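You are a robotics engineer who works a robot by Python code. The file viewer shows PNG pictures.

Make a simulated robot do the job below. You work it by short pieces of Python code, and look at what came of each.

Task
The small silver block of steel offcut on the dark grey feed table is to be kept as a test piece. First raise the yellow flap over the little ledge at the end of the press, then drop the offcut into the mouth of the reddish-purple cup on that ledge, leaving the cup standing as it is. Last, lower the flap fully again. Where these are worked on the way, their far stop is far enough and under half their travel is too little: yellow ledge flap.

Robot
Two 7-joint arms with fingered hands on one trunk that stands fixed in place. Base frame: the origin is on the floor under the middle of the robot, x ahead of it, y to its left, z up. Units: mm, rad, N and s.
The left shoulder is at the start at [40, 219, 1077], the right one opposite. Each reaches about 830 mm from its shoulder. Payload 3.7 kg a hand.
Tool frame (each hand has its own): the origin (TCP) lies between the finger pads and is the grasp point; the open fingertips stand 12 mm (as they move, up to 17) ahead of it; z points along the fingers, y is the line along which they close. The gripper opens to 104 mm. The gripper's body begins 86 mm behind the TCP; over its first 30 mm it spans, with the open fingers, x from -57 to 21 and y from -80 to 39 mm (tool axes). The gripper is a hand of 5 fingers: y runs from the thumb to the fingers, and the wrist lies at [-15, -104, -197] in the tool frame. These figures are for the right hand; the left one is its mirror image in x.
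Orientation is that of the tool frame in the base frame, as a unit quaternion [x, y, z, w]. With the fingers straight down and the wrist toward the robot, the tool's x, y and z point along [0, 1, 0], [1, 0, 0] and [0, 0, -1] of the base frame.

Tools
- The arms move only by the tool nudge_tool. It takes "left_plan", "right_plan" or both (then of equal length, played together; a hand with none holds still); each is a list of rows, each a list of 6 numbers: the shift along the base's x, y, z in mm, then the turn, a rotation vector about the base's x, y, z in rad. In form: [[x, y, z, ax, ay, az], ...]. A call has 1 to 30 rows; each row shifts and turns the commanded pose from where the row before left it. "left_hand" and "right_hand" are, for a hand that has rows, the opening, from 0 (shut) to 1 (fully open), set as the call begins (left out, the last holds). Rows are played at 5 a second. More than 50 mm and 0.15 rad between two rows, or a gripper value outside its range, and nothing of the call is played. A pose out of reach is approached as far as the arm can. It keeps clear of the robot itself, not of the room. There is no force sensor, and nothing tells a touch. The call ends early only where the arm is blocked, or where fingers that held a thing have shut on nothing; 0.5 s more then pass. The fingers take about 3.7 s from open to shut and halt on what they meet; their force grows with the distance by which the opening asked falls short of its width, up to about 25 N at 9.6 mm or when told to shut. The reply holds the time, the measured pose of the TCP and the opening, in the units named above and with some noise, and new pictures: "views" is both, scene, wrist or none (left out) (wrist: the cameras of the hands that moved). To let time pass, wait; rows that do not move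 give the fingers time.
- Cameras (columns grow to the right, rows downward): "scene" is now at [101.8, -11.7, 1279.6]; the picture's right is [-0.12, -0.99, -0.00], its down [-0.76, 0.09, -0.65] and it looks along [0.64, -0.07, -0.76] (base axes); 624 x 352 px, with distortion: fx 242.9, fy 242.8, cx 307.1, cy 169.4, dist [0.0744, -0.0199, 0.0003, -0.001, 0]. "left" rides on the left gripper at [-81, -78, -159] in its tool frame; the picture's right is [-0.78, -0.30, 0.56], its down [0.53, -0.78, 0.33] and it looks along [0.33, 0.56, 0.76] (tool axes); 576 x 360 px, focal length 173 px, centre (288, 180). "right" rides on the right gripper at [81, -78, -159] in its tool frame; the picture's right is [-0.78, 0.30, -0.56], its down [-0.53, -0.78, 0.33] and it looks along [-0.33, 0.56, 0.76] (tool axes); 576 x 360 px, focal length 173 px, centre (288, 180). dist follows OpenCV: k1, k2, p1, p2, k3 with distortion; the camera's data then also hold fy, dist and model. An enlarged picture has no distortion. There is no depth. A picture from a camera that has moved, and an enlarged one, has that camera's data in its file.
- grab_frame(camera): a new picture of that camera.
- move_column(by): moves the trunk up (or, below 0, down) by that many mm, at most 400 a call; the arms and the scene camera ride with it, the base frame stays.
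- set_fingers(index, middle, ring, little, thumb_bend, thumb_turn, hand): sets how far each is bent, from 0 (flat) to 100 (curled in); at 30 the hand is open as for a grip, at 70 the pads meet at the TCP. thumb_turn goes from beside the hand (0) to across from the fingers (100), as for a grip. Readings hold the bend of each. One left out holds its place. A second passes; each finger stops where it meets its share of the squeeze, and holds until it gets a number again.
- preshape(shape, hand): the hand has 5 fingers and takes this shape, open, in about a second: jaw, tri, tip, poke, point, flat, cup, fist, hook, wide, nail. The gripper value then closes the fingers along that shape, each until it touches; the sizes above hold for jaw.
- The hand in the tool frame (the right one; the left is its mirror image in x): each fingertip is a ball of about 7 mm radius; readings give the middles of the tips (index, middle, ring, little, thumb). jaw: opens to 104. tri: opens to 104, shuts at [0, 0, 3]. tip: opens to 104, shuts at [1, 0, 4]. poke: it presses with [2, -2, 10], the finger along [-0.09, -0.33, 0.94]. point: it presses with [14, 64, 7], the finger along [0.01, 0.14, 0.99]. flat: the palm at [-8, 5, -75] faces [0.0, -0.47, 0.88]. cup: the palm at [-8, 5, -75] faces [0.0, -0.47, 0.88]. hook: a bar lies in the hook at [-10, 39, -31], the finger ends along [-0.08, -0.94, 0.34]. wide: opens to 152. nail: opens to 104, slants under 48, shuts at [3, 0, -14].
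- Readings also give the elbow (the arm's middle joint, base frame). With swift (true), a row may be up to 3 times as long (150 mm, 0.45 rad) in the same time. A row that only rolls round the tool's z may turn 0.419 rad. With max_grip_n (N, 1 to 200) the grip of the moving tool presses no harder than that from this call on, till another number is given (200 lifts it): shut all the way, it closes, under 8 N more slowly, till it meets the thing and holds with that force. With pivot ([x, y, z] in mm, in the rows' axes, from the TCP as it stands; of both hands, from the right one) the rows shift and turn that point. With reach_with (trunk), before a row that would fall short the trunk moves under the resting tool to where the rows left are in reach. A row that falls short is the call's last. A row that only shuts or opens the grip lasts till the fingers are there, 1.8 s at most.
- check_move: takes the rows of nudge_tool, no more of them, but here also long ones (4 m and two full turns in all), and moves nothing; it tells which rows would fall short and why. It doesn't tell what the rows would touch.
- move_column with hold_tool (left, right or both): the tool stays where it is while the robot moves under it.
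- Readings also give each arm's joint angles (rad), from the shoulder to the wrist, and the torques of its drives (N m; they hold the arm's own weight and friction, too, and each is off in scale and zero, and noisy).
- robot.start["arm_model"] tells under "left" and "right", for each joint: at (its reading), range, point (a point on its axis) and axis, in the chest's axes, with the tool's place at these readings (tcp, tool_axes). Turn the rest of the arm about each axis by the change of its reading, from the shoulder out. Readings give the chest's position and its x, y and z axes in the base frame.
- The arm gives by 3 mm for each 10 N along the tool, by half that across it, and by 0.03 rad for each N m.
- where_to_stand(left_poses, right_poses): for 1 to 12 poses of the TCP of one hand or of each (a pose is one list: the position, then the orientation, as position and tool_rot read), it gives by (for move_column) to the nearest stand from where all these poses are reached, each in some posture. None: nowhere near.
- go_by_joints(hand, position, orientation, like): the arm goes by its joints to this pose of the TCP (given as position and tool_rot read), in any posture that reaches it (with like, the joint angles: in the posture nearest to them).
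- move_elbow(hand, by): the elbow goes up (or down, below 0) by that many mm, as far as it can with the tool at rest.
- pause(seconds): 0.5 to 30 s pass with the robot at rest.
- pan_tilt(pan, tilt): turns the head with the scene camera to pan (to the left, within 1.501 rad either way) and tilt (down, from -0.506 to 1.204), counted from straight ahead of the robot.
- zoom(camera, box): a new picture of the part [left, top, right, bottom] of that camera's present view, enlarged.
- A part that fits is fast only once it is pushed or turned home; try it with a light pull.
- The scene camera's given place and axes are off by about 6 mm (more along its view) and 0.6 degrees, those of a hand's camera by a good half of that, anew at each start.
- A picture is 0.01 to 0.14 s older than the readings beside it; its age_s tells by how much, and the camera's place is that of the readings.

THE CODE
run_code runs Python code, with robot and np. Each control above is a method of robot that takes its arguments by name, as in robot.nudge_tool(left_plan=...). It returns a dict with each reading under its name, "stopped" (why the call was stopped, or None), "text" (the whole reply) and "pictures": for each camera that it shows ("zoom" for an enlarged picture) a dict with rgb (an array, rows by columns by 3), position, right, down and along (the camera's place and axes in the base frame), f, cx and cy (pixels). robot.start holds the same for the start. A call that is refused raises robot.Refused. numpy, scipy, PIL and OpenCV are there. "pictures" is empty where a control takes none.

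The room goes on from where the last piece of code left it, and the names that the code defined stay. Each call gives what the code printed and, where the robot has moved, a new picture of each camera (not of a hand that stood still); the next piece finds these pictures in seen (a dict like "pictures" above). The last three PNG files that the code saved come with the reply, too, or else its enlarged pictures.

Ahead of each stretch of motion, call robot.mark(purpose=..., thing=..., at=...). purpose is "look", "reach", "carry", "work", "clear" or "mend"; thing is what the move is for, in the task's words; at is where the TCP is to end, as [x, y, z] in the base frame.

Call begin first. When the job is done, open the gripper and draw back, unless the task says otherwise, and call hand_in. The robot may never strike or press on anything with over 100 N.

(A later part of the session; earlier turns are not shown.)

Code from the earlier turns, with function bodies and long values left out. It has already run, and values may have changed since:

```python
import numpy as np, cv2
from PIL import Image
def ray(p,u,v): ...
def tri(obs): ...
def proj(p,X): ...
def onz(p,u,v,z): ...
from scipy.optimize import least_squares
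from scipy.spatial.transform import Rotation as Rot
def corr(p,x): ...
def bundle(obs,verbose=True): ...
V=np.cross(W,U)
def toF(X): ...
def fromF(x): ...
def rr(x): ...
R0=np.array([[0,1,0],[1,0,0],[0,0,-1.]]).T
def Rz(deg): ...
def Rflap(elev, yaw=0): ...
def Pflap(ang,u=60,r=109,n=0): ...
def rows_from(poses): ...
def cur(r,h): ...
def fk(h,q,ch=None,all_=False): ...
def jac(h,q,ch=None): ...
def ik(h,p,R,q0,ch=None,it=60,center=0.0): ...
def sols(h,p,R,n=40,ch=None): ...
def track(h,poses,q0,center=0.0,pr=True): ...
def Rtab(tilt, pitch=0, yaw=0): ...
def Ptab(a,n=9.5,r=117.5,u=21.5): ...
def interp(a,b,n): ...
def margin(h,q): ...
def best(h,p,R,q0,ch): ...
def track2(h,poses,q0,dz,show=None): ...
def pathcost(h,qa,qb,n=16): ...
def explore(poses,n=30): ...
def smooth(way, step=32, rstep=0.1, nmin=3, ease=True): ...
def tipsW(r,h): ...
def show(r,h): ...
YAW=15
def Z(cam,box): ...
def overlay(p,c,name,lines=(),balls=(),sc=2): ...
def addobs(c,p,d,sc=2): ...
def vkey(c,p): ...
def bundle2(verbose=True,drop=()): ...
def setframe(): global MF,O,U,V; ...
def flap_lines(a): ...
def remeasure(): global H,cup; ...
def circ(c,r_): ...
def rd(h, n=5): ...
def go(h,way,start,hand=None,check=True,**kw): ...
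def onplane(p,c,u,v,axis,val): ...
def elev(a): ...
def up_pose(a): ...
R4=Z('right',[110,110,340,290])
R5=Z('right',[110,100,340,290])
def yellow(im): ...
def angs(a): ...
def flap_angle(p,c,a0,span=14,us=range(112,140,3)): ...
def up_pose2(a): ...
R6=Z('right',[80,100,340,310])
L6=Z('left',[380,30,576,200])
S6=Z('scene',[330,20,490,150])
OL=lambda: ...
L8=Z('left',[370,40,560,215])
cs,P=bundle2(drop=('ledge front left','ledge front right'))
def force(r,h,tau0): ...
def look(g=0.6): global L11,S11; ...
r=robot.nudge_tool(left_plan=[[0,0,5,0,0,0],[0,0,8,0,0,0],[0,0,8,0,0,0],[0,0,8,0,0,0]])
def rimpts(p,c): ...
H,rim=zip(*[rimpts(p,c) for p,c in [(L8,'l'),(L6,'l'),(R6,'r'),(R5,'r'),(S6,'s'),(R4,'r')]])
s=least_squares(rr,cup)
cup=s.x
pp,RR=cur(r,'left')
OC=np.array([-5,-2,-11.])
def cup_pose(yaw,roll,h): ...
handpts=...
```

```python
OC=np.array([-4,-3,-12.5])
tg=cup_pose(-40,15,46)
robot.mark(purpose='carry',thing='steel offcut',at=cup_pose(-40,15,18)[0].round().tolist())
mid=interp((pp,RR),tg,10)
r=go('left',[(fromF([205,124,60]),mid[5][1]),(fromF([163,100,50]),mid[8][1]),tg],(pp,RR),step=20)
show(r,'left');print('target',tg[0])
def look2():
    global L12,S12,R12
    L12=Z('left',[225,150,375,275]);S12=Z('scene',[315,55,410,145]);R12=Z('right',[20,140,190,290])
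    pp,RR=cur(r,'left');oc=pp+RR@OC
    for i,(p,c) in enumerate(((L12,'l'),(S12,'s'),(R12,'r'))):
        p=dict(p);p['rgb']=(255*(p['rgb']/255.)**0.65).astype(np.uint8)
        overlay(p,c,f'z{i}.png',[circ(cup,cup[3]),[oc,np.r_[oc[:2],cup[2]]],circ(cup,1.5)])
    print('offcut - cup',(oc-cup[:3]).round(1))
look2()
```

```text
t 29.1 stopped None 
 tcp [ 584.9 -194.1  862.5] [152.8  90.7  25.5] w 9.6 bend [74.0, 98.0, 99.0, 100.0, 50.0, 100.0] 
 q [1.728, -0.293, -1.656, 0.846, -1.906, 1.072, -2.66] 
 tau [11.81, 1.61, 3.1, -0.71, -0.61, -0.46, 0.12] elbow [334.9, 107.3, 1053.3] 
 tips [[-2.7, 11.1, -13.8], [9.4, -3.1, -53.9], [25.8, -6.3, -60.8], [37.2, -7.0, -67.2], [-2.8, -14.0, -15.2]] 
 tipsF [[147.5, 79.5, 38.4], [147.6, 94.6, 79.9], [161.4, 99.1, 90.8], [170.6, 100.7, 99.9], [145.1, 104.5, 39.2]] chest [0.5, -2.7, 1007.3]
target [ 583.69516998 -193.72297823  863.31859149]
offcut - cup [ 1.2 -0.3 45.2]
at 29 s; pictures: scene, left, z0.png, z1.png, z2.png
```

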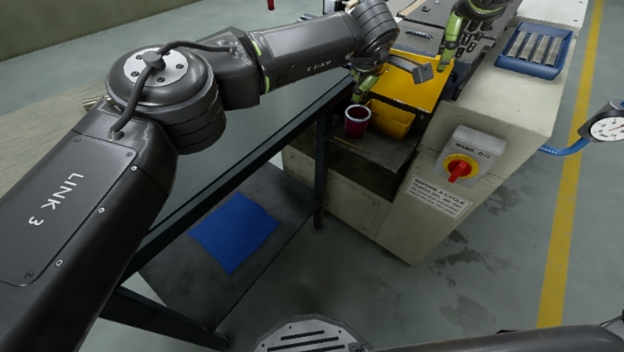

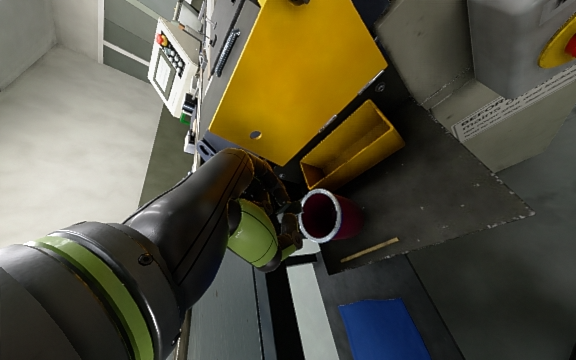

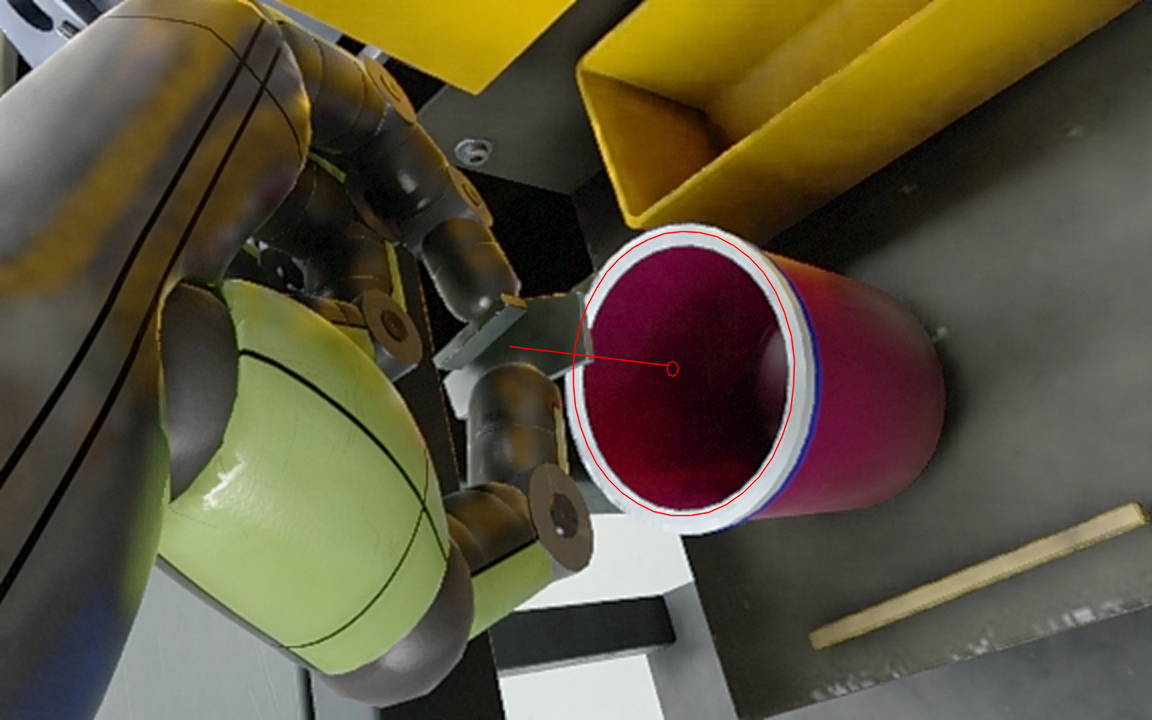

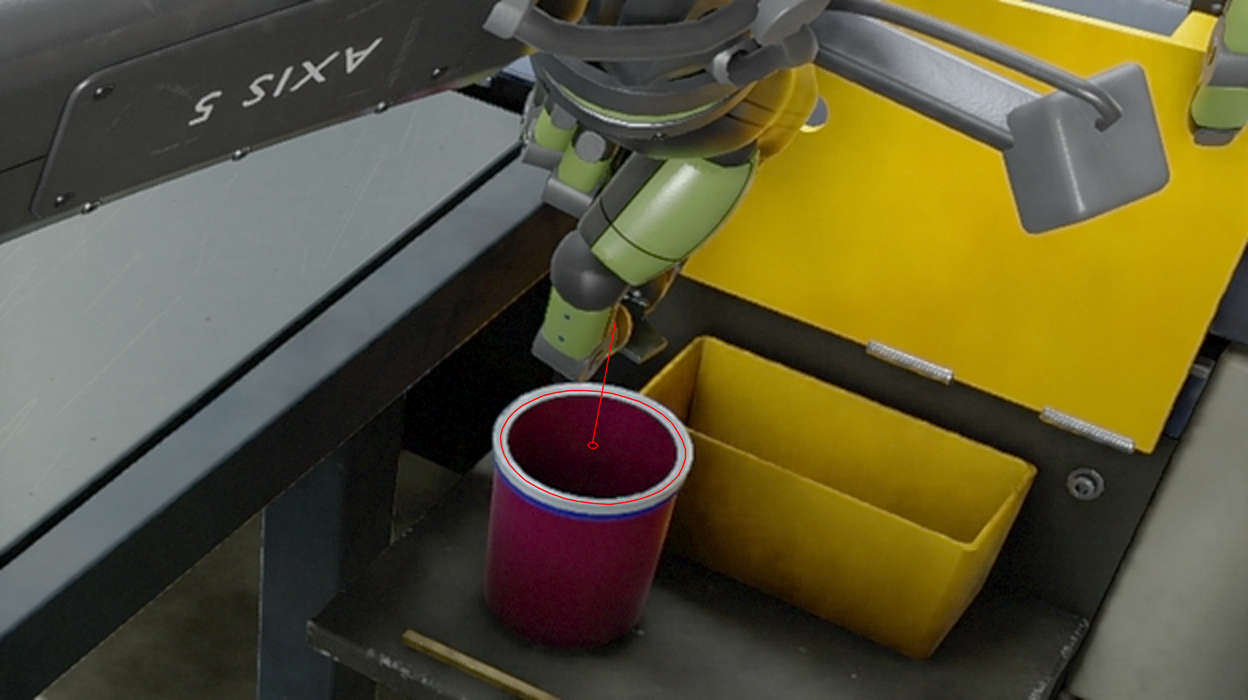

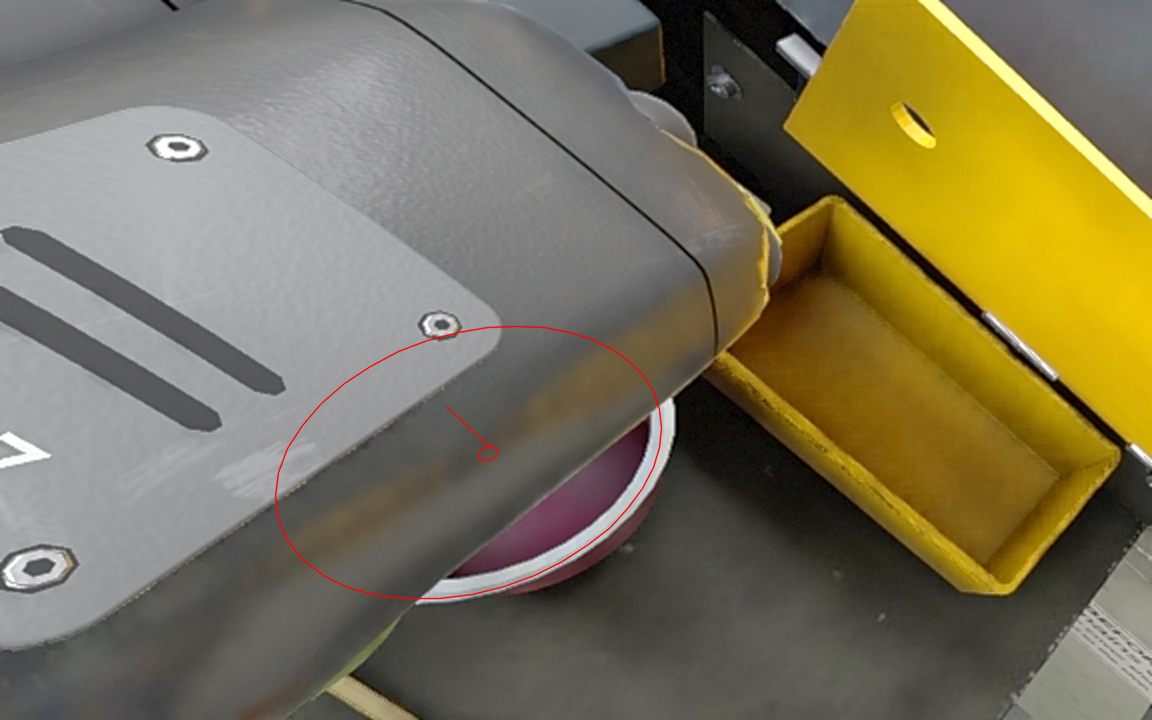

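```python
r=robot.nudge_tool(left_plan=[[-0.5,0.2,-6,0,0,0],[-0.6,0.2,-10,0,0,0],[-0.4,0,-7,0,0,0],[0,0,-4,0,0,0]])
show(r,'left')
pp,RR=cur(r,'left');d=pp+RR@OC-cup[:3];print(d)
if not r['stopped'] and np.hypot(*d[:2])<4:
    robot.mark(purpose='clear',thing='steel offcut',at=pp.round().tolist())
    r=robot.nudge_tool(left_plan=[[0,0,0,0,0,0]],left_hand=0.3)
    show(r,'left')
look2()
```

```text
t 30.1 stopped None 
 tcp [ 582.8 -193.3  834.9] [151.9  92.8  -2.1] w 9.6 bend [74.0, 98.0, 99.0, 100.0, 50.0, 100.0] 
 q [1.686, -0.283, -1.693, 0.881, -1.944, 1.038, -2.611] 
 tau [11.84, 1.99, 3.62, -0.74, -0.62, -0.34, 0.01] elbow [334.5, 109.9, 1037.0] 
 tips [[-2.7, 11.1, -13.8], [9.4, -3.1, -53.9], [25.8, -6.3, -60.8], [37.2, -7.0, -67.2], [-2.8, -14.0, -15.2]] 
 tipsF [[146.6, 81.6, 10.8], [146.7, 96.9, 52.3], [160.4, 101.5, 63.1], [169.7, 103.1, 72.3], [144.2, 106.6, 11.5]] chest [0.5, -2.7, 1007.3]
[-0.95087525  0.47244017 17.56032173]
t 31.6 stopped None 
 tcp [ 582.6 -193.4  835.2] [151.7  92.8  -1.8] w 31.3 bend [70.0, 93.0, 95.0, 96.0, 50.0, 100.0] 
 q [1.688, -0.284, -1.693, 0.881, -1.943, 1.038, -2.611] 
 tau [11.8, 1.36, 3.52, -0.74, -0.55, -0.28, 0.04] elbow [335.8, 111.1, 1040.0] 
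 tips [[-1.7, 22.3, -13.8], [8.9, -4.5, -46.6], [24.6, -5.8, -56.1], [36.0, -7.7, -62.1], [-1.7, -24.2, -15.1]] 
 tipsF [[148.2, 70.5, 11.6], [147.7, 98.2, 45.4], [160.3, 100.8, 58.6], [169.5, 103.7, 67.3], [144.2, 116.9, 11.8]] chest [0.5, -2.7, 1007.3]
offcut - cup [-1.1  0.4 17.9]
at 32 s; pictures: scene, left, z0.png, z1.png, z2.png
```

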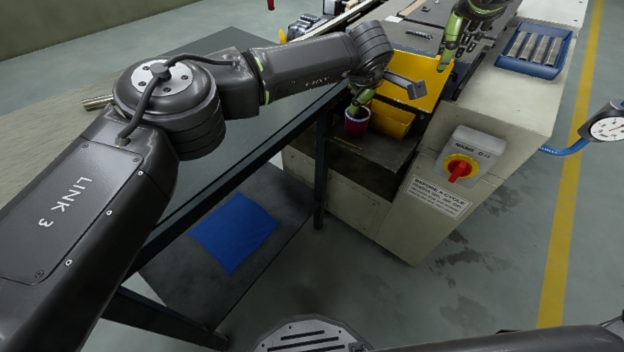

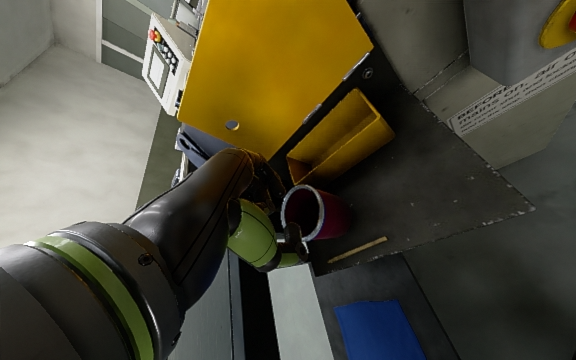

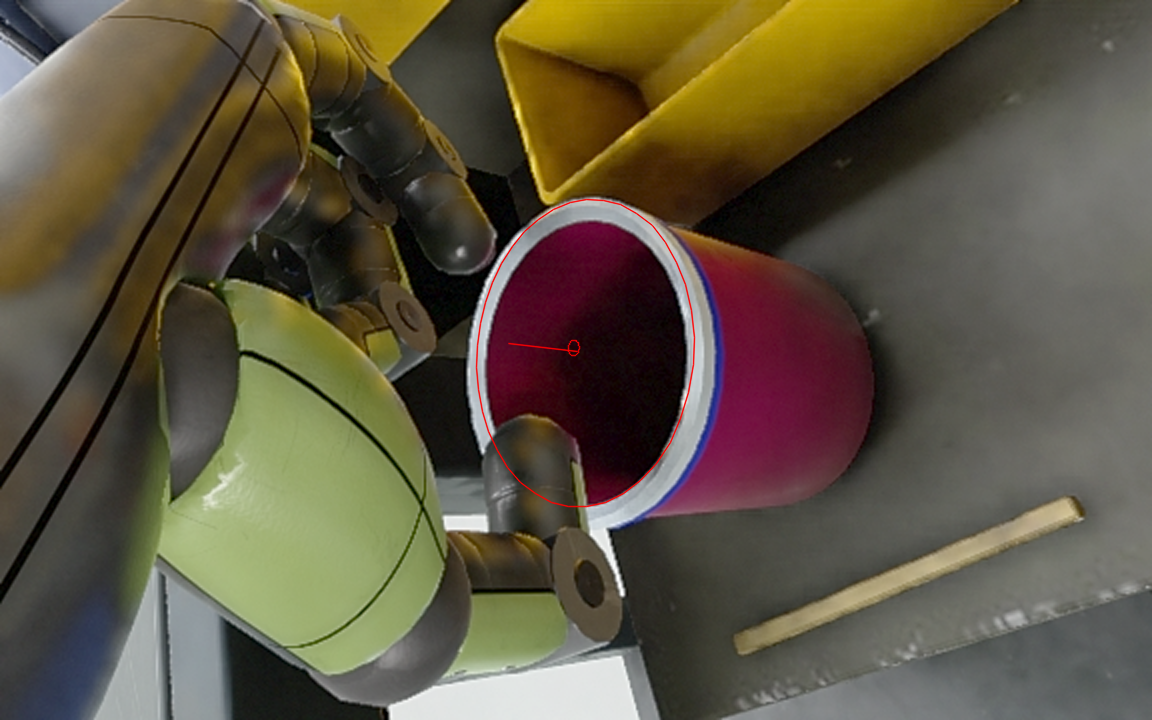

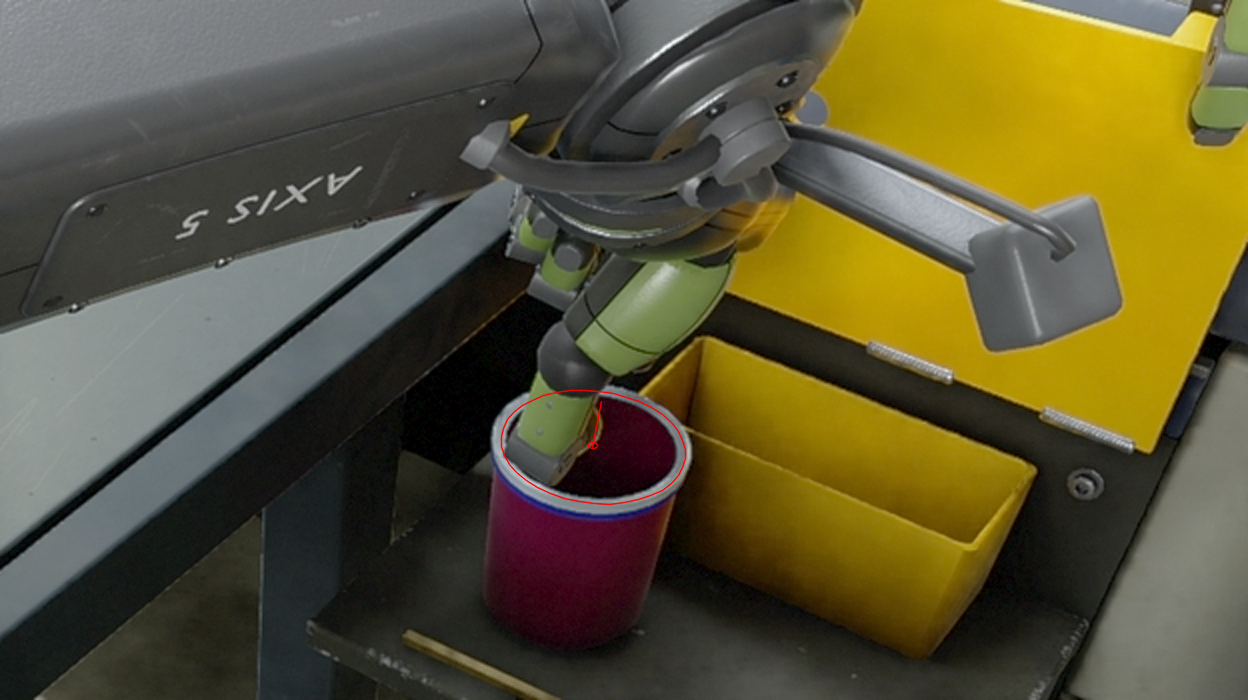

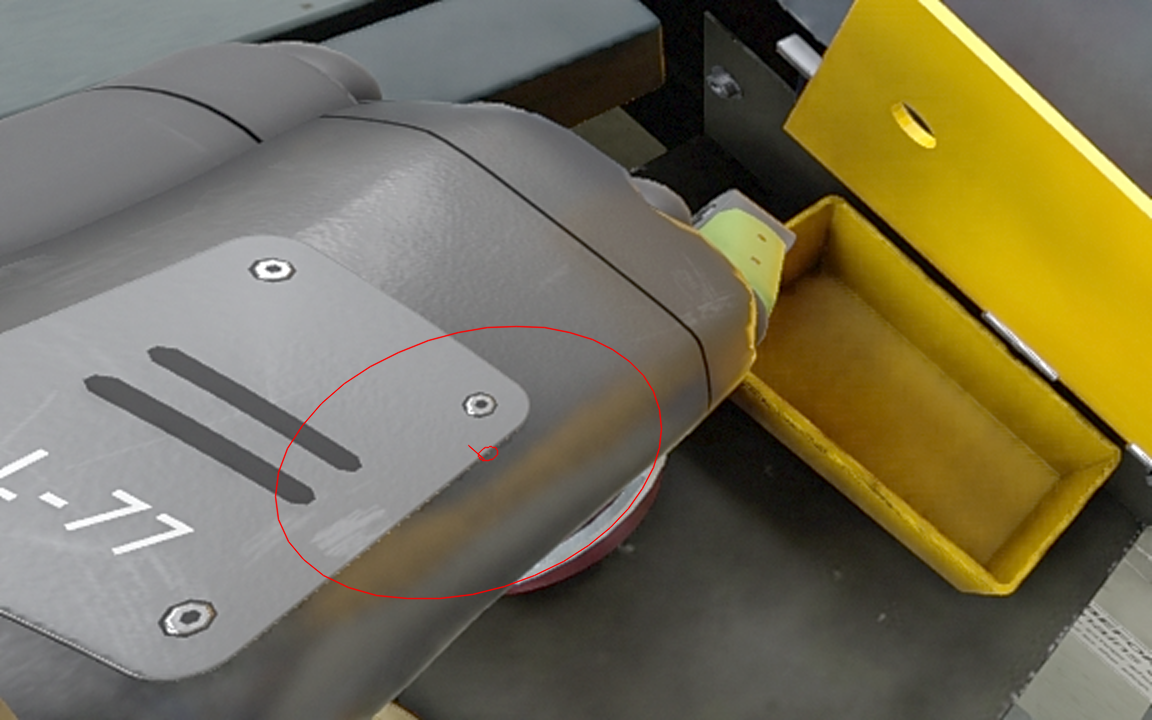

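```python
pp,RR=cur(r,'left')
park=(fromF([330,215,150]),Rz(-20)@R0)
mid=interp((pp,RR),park,10)
robot.mark(purpose='clear',thing='reddish-purple cup',at=park[0].round().tolist())
r=go('left',[(fromF([153,99,50]),RR),(fromF([185,128,92]),mid[1][1]),park],(pp,RR),hand=1.0,step=28)
show(r,'left')
R13=Z('right',[40,185,160,285]);L13=Z('left',[330,60,560,260])
for i,p in enumerate((R13,L13)): Image.fromarray(cv2.resize((255*(p['rgb']/255.)**0.7).astype(np.uint8),None,fx=2,fy=2,interpolation=cv2.INTER_CUBIC)).save(f'z{i}.png')
show(r,'right')
```

```text
t 34.9 stopped None 
 tcp [621.5  19.5 988.9] [329.9 215.7 151.9] w 104.0 bend [30.0, 93.0, 95.0, 96.0, 30.0, 97.0] 
 q [1.883, 0.25, -1.492, 1.101, -1.689, 1.283, -2.594] 
 tau [12.44, 0.01, 4.25, -0.15, -0.52, -0.5, 0.08] elbow [338.1, 278.6, 1107.5] 
 tips [[-0.5, 59.1, 1.7], [8.9, -4.5, -46.6], [25.7, -7.7, -56.0], [37.7, -8.3, -61.2], [0.2, -59.9, 2.3]] 
 tipsF [[354.4, 161.9, 150.1], [336.3, 223.6, 198.5], [350.3, 233.6, 207.8], [360.9, 239.2, 212.9], [304.8, 270.1, 149.7]] chest [2.3, -1.0, 1006.9]
t 34.9 stopped None 
 tcp [ 563.7 -351.1  954.9] [ 26.7  -5.2 117.9] w 36.6 bend [56.0, 56.0, 56.0, 56.0, 56.0, 100.0] 
 q [-0.691, 2.314, 0.749, 1.662, -1.723, 1.154, -1.868] 
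 tau [12.51, 5.95, 4.34, -4.1, -1.1, -0.23, -0.11] elbow [192.7, -444.4, 1171.9] 
 tips [[5.3, 24.9, 4.4], [-11.1, 25.2, 3.3], [-27.2, 25.5, -0.5], [-41.6, 27.9, -12.0], [-0.1, -25.6, 3.2]] 
 tipsF [[38.3, -28.1, 115.4], [22.6, -32.5, 116.6], [7.0, -36.7, 120.4], [-6.5, -41.9, 132.0], [20.1, 19.2, 112.8]] chest [2.3, -1.0, 1006.9]
at 35 s; pictures: scene, left, z0.png, z1.png
```

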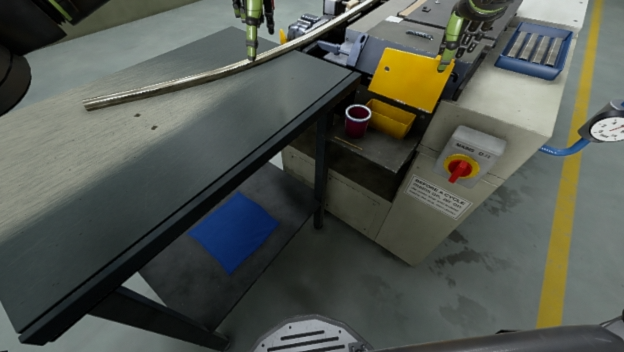

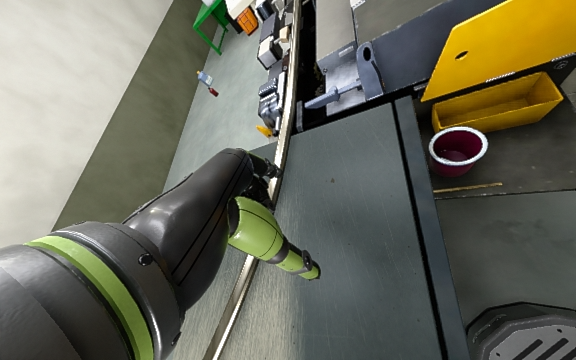

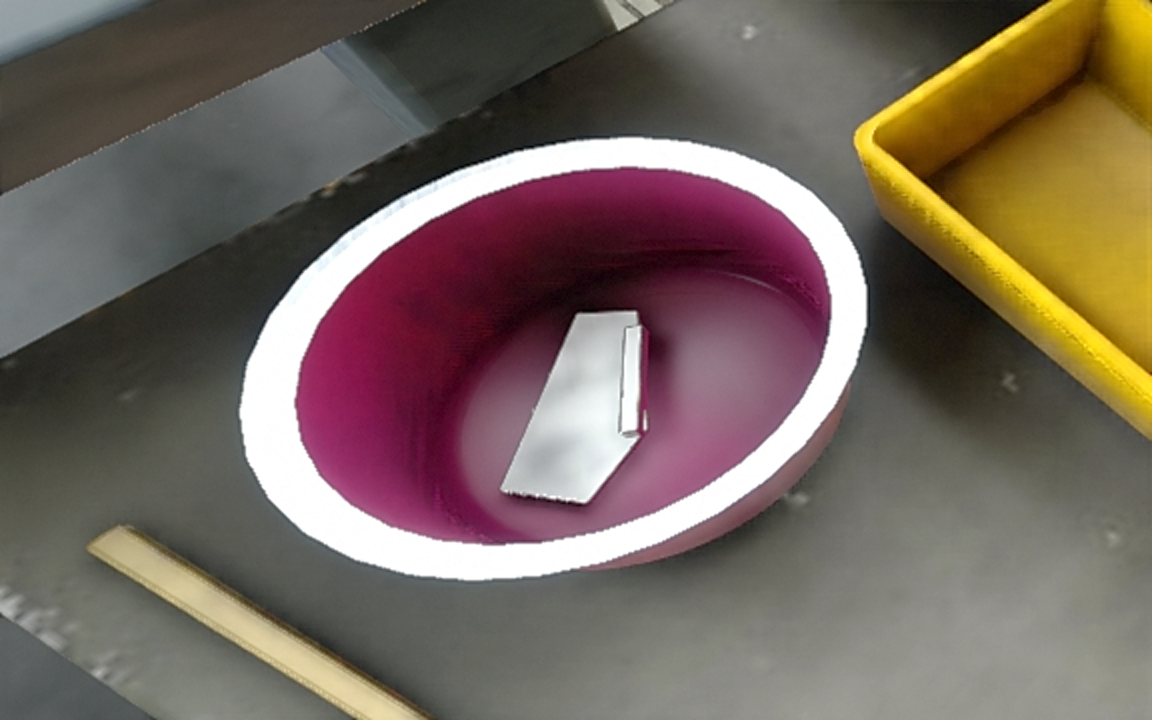

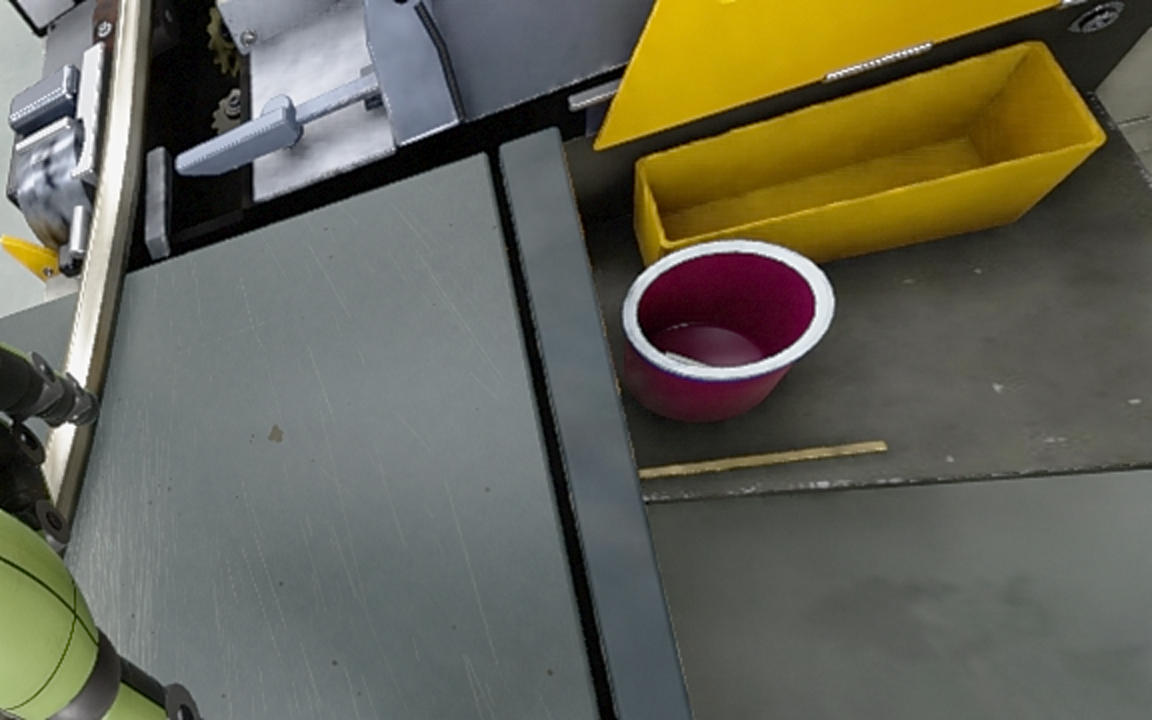

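```python
INDEX=np.array([5.3,24.9,4.4])
def down_pose(a):
    e=float(np.interp(a,[0,55,84],[66,70,83]));rb=float(np.interp(a,[0,55,84],[102,106,113]))
    ph=np.radians(e+28-a)
    nb=8.5 if ph>1.3 else max(8.5,18.5-((120-rb)*np.sin(ph)-7.5)/np.cos(ph))
    R=Rz(YAW)@Rflap(e)
    return Pflap(a,u=33,r=rb,n=nb)-R@INDEX,R
for a in (82,70,55,40,25,10,-1.5): print(a,toF(down_pose(a)[0]))
st=cur(r,'right')
print(robot.check_move(right_plan=rows_from([st]+[down_pose(a) for a in (82,70,55,40,25,10,-1.5)]))['text'].split('\n')[0])
robot.mark(purpose='work',thing='yellow ledge flap',at=down_pose(0)[0].round().tolist())
r=go('right',[down_pose(a) for a in (82,73,64,55)],st,step=13)
show(r,'right')
R14=Z('right',[110,100,340,290]);m=flap_angle(R14,'r',52,us=range(70,136,5));print('flap',m)
overlay(R14,'r','z0.png',flap_lines(55),tipsW(r,'right'))
if not r['stopped'] and m is not None and 53<m<60:
    r=go('right',[down_pose(a) for a in (45,35,25,15,7,0)],down_pose(55),step=13)
    show(r,'right')
    R15=Z('right',[130,110,340,270]);L15=Z('left',[390,20,576,210])
    overlay(R15,'r','z1.png',flap_lines(0),tipsW(r,'right'));overlay(L15,'l','z2.png',flap_lines(0),tipsW(r,'right'))
```

```text
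82 [ 21.3  15.9 114.1]
70 [ 21.3  41.3 107.1]
55 [21.4 70.6 90. ]
40 [21.5 97.1 68. ]
25 [ 21.5 113.   44.8]
10 [ 21.5 122.1  18.9]
-1.5 [ 21.5 124.5  -1.8]
every row is in reach
t 37.1 stopped None 
 tcp [ 507.4 -303.4  926.3] [20.7 68.4 89.3] w 36.2 bend [57.0, 56.0, 56.0, 56.0, 56.0, 100.0] 
 q [-0.618, 2.304, 0.663, 2.171, -2.176, 1.295, -1.276] 
 tau [10.27, 6.25, 3.75, -3.49, -1.16, 0.2, -0.13] elbow [180.9, -447.0, 1176.9] 
 tips [[6.2, 23.5, 3.5], [-11.1, 25.2, 3.3], [-27.2, 25.5, -0.5], [-41.6, 27.9, -12.0], [-0.1, -25.6, 3.2]] 
 tipsF [[32.6, 47.5, 94.2], [16.3, 41.6, 94.8], [0.4, 38.4, 98.4], [-14.0, 36.4, 109.9], [14.8, 90.6, 77.5]] chest [2.1, -1.0, 1006.9]
flap 55.0
t 39.7 stopped None 
 tcp [ 469.5 -262.   835.3] [ 23.2 124.5  -1.7] w 36.5 bend [56.0, 56.0, 56.0, 56.0, 56.0, 100.0] 
 q [-0.883, 2.457, 0.628, 2.358, -2.456, 1.503, -0.829] 
 tau [11.32, 2.12, 3.04, -1.94, -0.88, 0.37, -0.12] elbow [247.5, -409.3, 1157.6] 
 tips [[6.5, 24.9, 4.3], [-11.1, 24.8, 4.8], [-27.2, 25.5, -0.5], [-41.6, 27.9, -12.0], [-0.1, -25.6, 3.2]] 
 tipsF [[35.8, 102.4, 4.6], [18.8, 97.8, 4.1], [2.9, 95.2, 9.2], [-11.7, 93.9, 20.7], [17.5, 145.8, -15.1]] chest [2.2, -0.6, 1006.7]
at 40 s; pictures: scene, right, z0.png, z1.png, z2.png
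```

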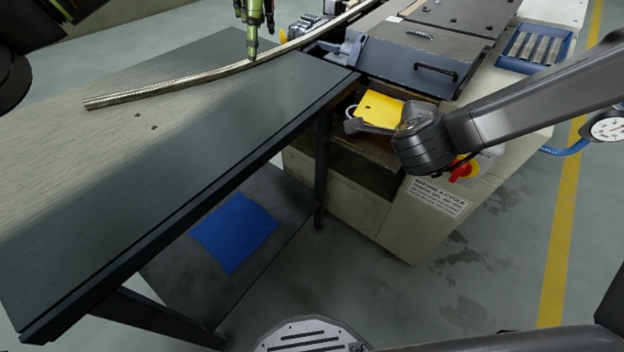

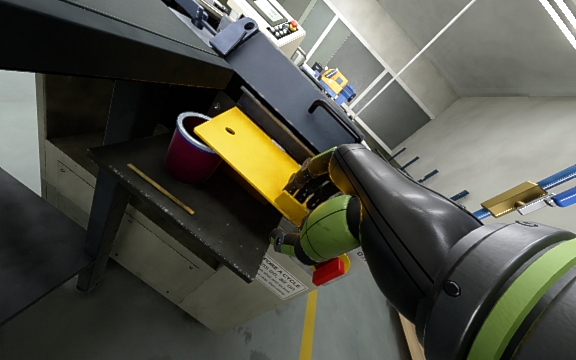

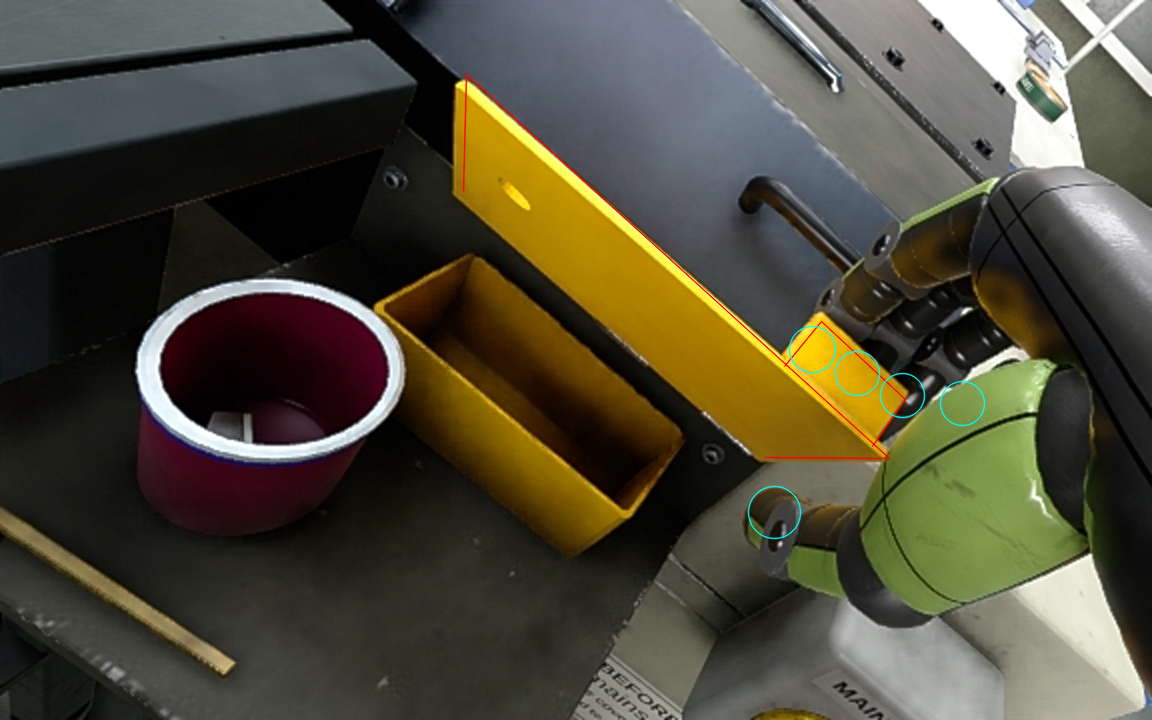

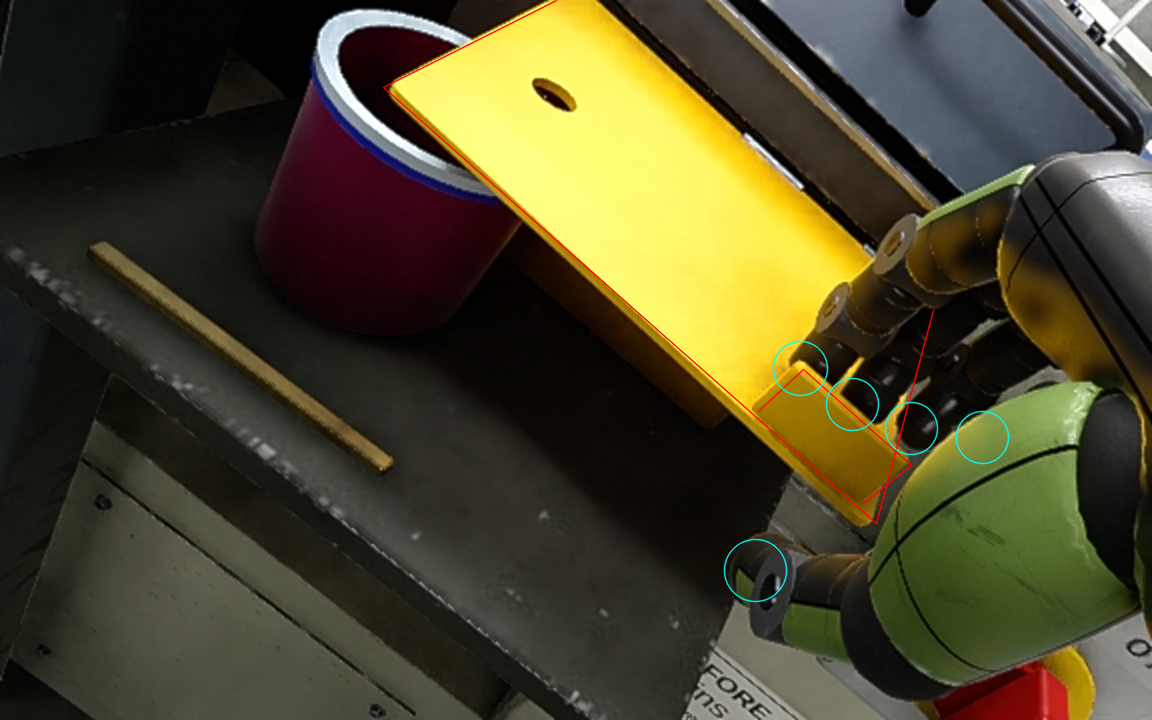

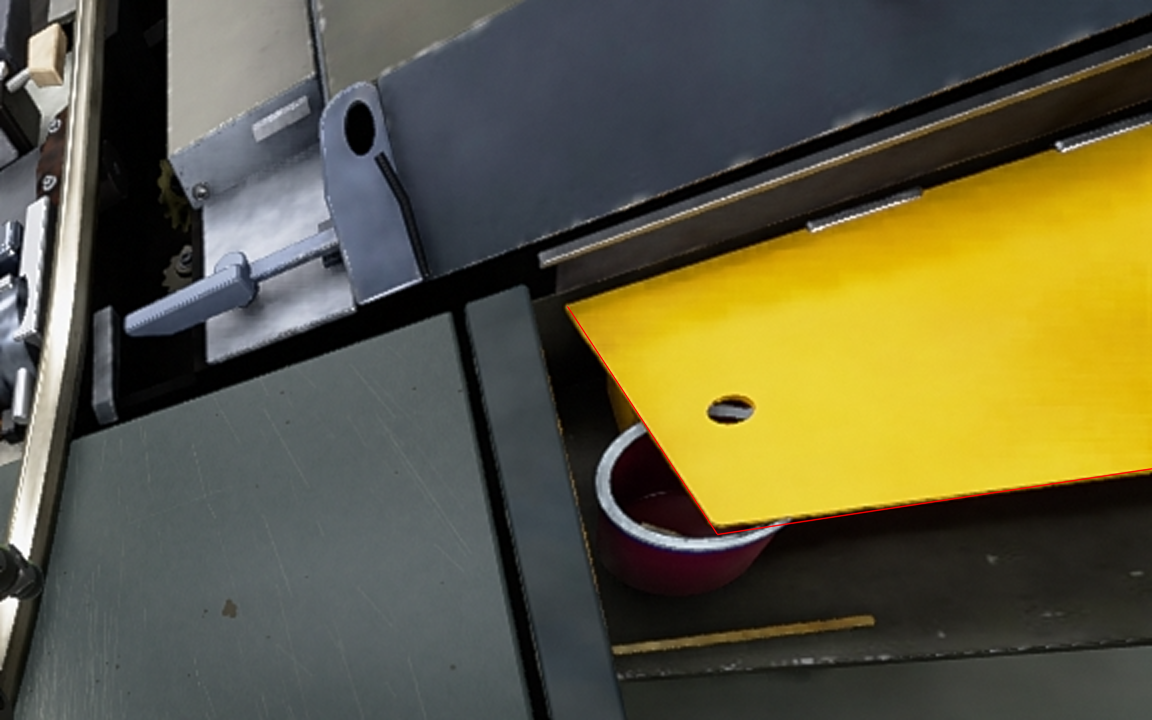

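```python
X,e_=tri([(corr(R15,cs['r']),554/2,94/2),(corr(L15,cs['l']),731/2,409/2)]);print('hole now',X,e_,'start',P['hole'].round(1))
def edge():
    p=Z('scene',[338,84,398,132]);m=yellow(p['rgb']);ys,xs=np.nonzero(m[:,:330]);p2=Z('left',[420,110,520,185]);m2=yellow(p2['rgb'])
    return p,p2,m.sum(),np.mean([np.nonzero(m2[:,x])[0].max() for x in range(330,560)])
e0=edge()
r=robot.nudge_tool(right_plan=[[0,0,-2.5,0,0,0]])
e1=edge();show(r,'right');print(e0[2:],e1[2:])
pc_=corr(e1[1],cs['l']);print('px per deg',proj(pc_,Pflap(0,u=110,r=123))-proj(pc_,Pflap(1,u=110,r=123)))
Image.fromarray(np.vstack([e0[0]['rgb'],e1[0]['rgb']])).save('z0.png');Image.fromarray(np.vstack([e0[1]['rgb'],e1[1]['rgb']])).save('z1.png')
```

```text
hole now [ 583.5 -220.5  837.2] [0.8, 0.8] start [ 583.2 -220.1  836.8]
t 40.4 stopped None 
 tcp [ 469.3 -262.   835.3] [ 23.1 124.6  -1.7] w 36.3 bend [56.0, 56.0, 56.0, 56.0, 56.0, 100.0] 
 q [-0.902, 2.449, 0.642, 2.358, -2.47, 1.517, -0.834] 
 tau [9.2, 2.72, 1.4, -1.5, -0.14, 0.21, -0.08] elbow [249.9, -414.5, 1153.0] 
 tips [[6.2, 25.9, 4.0], [-11.1, 24.8, 4.8], [-27.2, 25.5, -0.5], [-41.6, 27.9, -12.0], [-0.1, -25.6, 3.2]] 
 tipsF [[35.6, 101.8, 5.4], [18.7, 98.0, 4.2], [2.7, 95.4, 9.3], [-11.9, 94.1, 20.7], [17.4, 145.8, -15.2]] chest [1.3, -0.5, 1007.2]
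(np.int64(65756), np.float64(210.19565217391303)) (np.int64(66344), np.float64(208.41304347826087))
px per deg [-3.01869906  3.56695354]
at 40 s; pictures: scene, z0.png, z1.png
```

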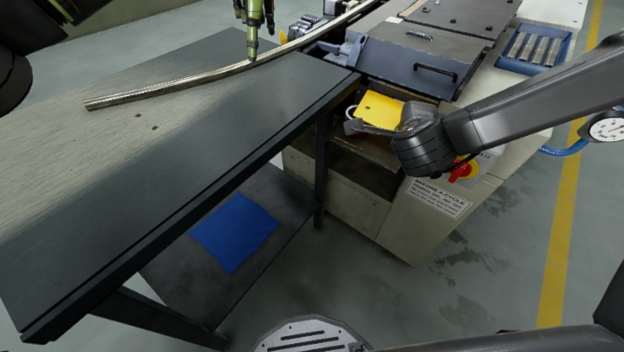

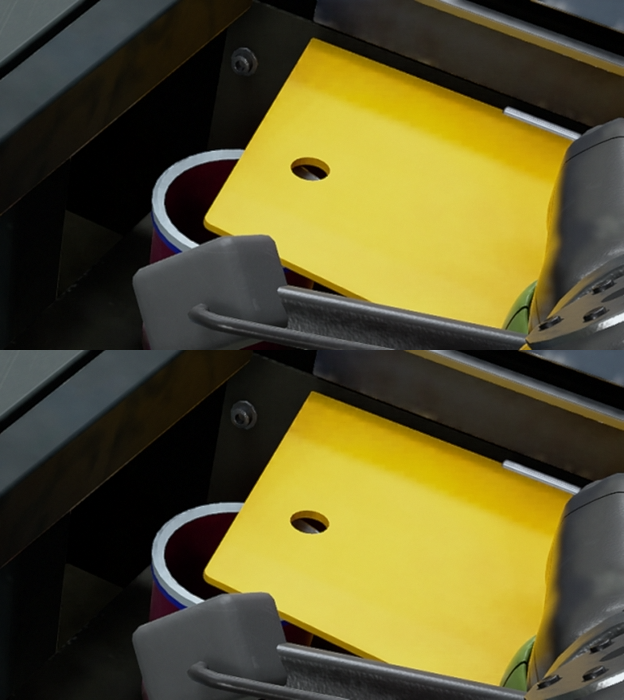

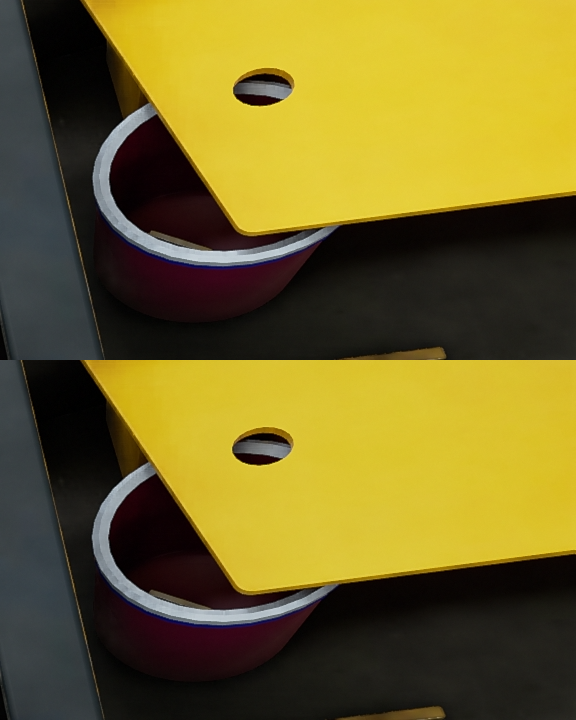

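```python
st=cur(r,'right');end=(fromF([-20,140,170]),Rz(25)@Rflap(80))
robot.mark(purpose='clear',thing='yellow ledge flap',at=end[0].round().tolist())
r=go('right',[(st[0]+[0,0,45],interp(st,end,5)[0][1]),end],st,hand=1.0,step=24)
show(r,'right')
Sf=Z('scene',[270,50,500,215]);Rf=robot.grab_frame(camera='right')['pictures']['right'];Lf=Z('left',[390,60,576,210])
overlay(Sf,'s','z0.png',flap_lines(0)+[circ(cup,cup[3])]);overlay(Lf,'l','z1.png',flap_lines(0)+[circ(cup,cup[3])])
```

```text
t 42.9 stopped None 
 tcp [ 427.5 -282.7 1005.7] [-21.1 139.6 168.7] w 99.2 bend [30.0, 30.0, 30.0, 32.0, 33.0, 97.0] 
 q [-0.291, 2.143, 0.766, 2.22, -1.695, 1.339, -1.744] 
 tau [8.1, 8.73, 3.71, -4.9, -1.18, -0.06, -0.16] elbow [105.4, -477.1, 1178.8] 
 tips [[6.0, 58.9, 2.6], [-10.8, 58.6, 3.8], [-27.8, 58.8, 0.4], [-43.6, 55.9, -17.5], [0.3, -59.3, 2.2]] 
 tipsF [[9.3, 89.2, 176.1], [-5.9, 82.1, 174.8], [-21.5, 75.2, 178.1], [-38.3, 73.7, 195.2], [-45.6, 192.2, 156.6]] chest [1.7, -2.1, 1007.3]
at 43 s; pictures: scene, right, z0.png, z1.png
```

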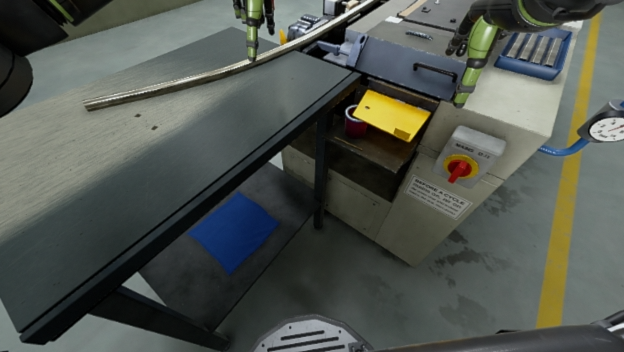

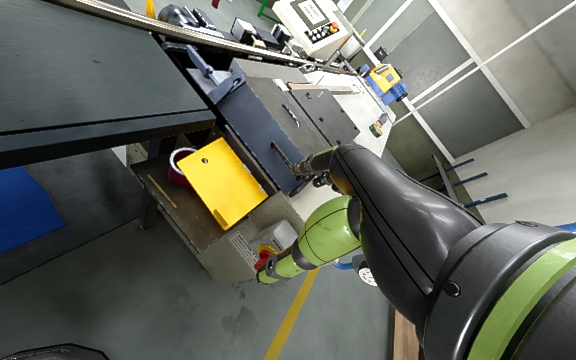

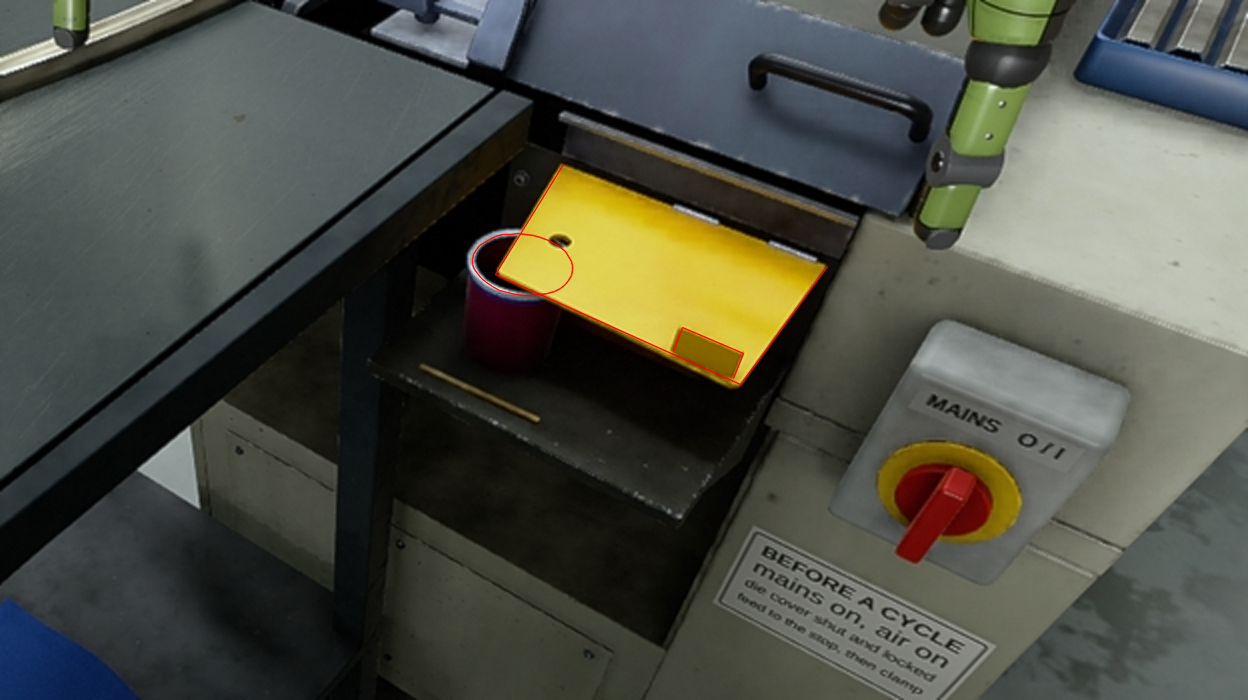

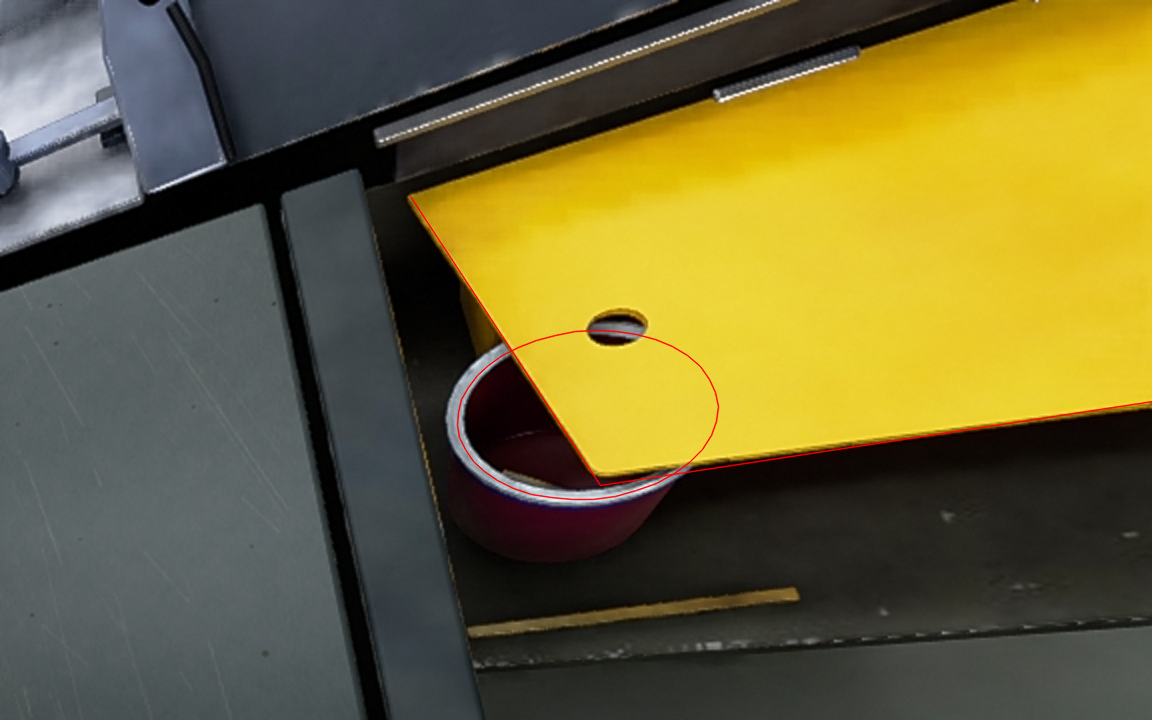

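Request:
hand_in()

```text
Handed in.
```

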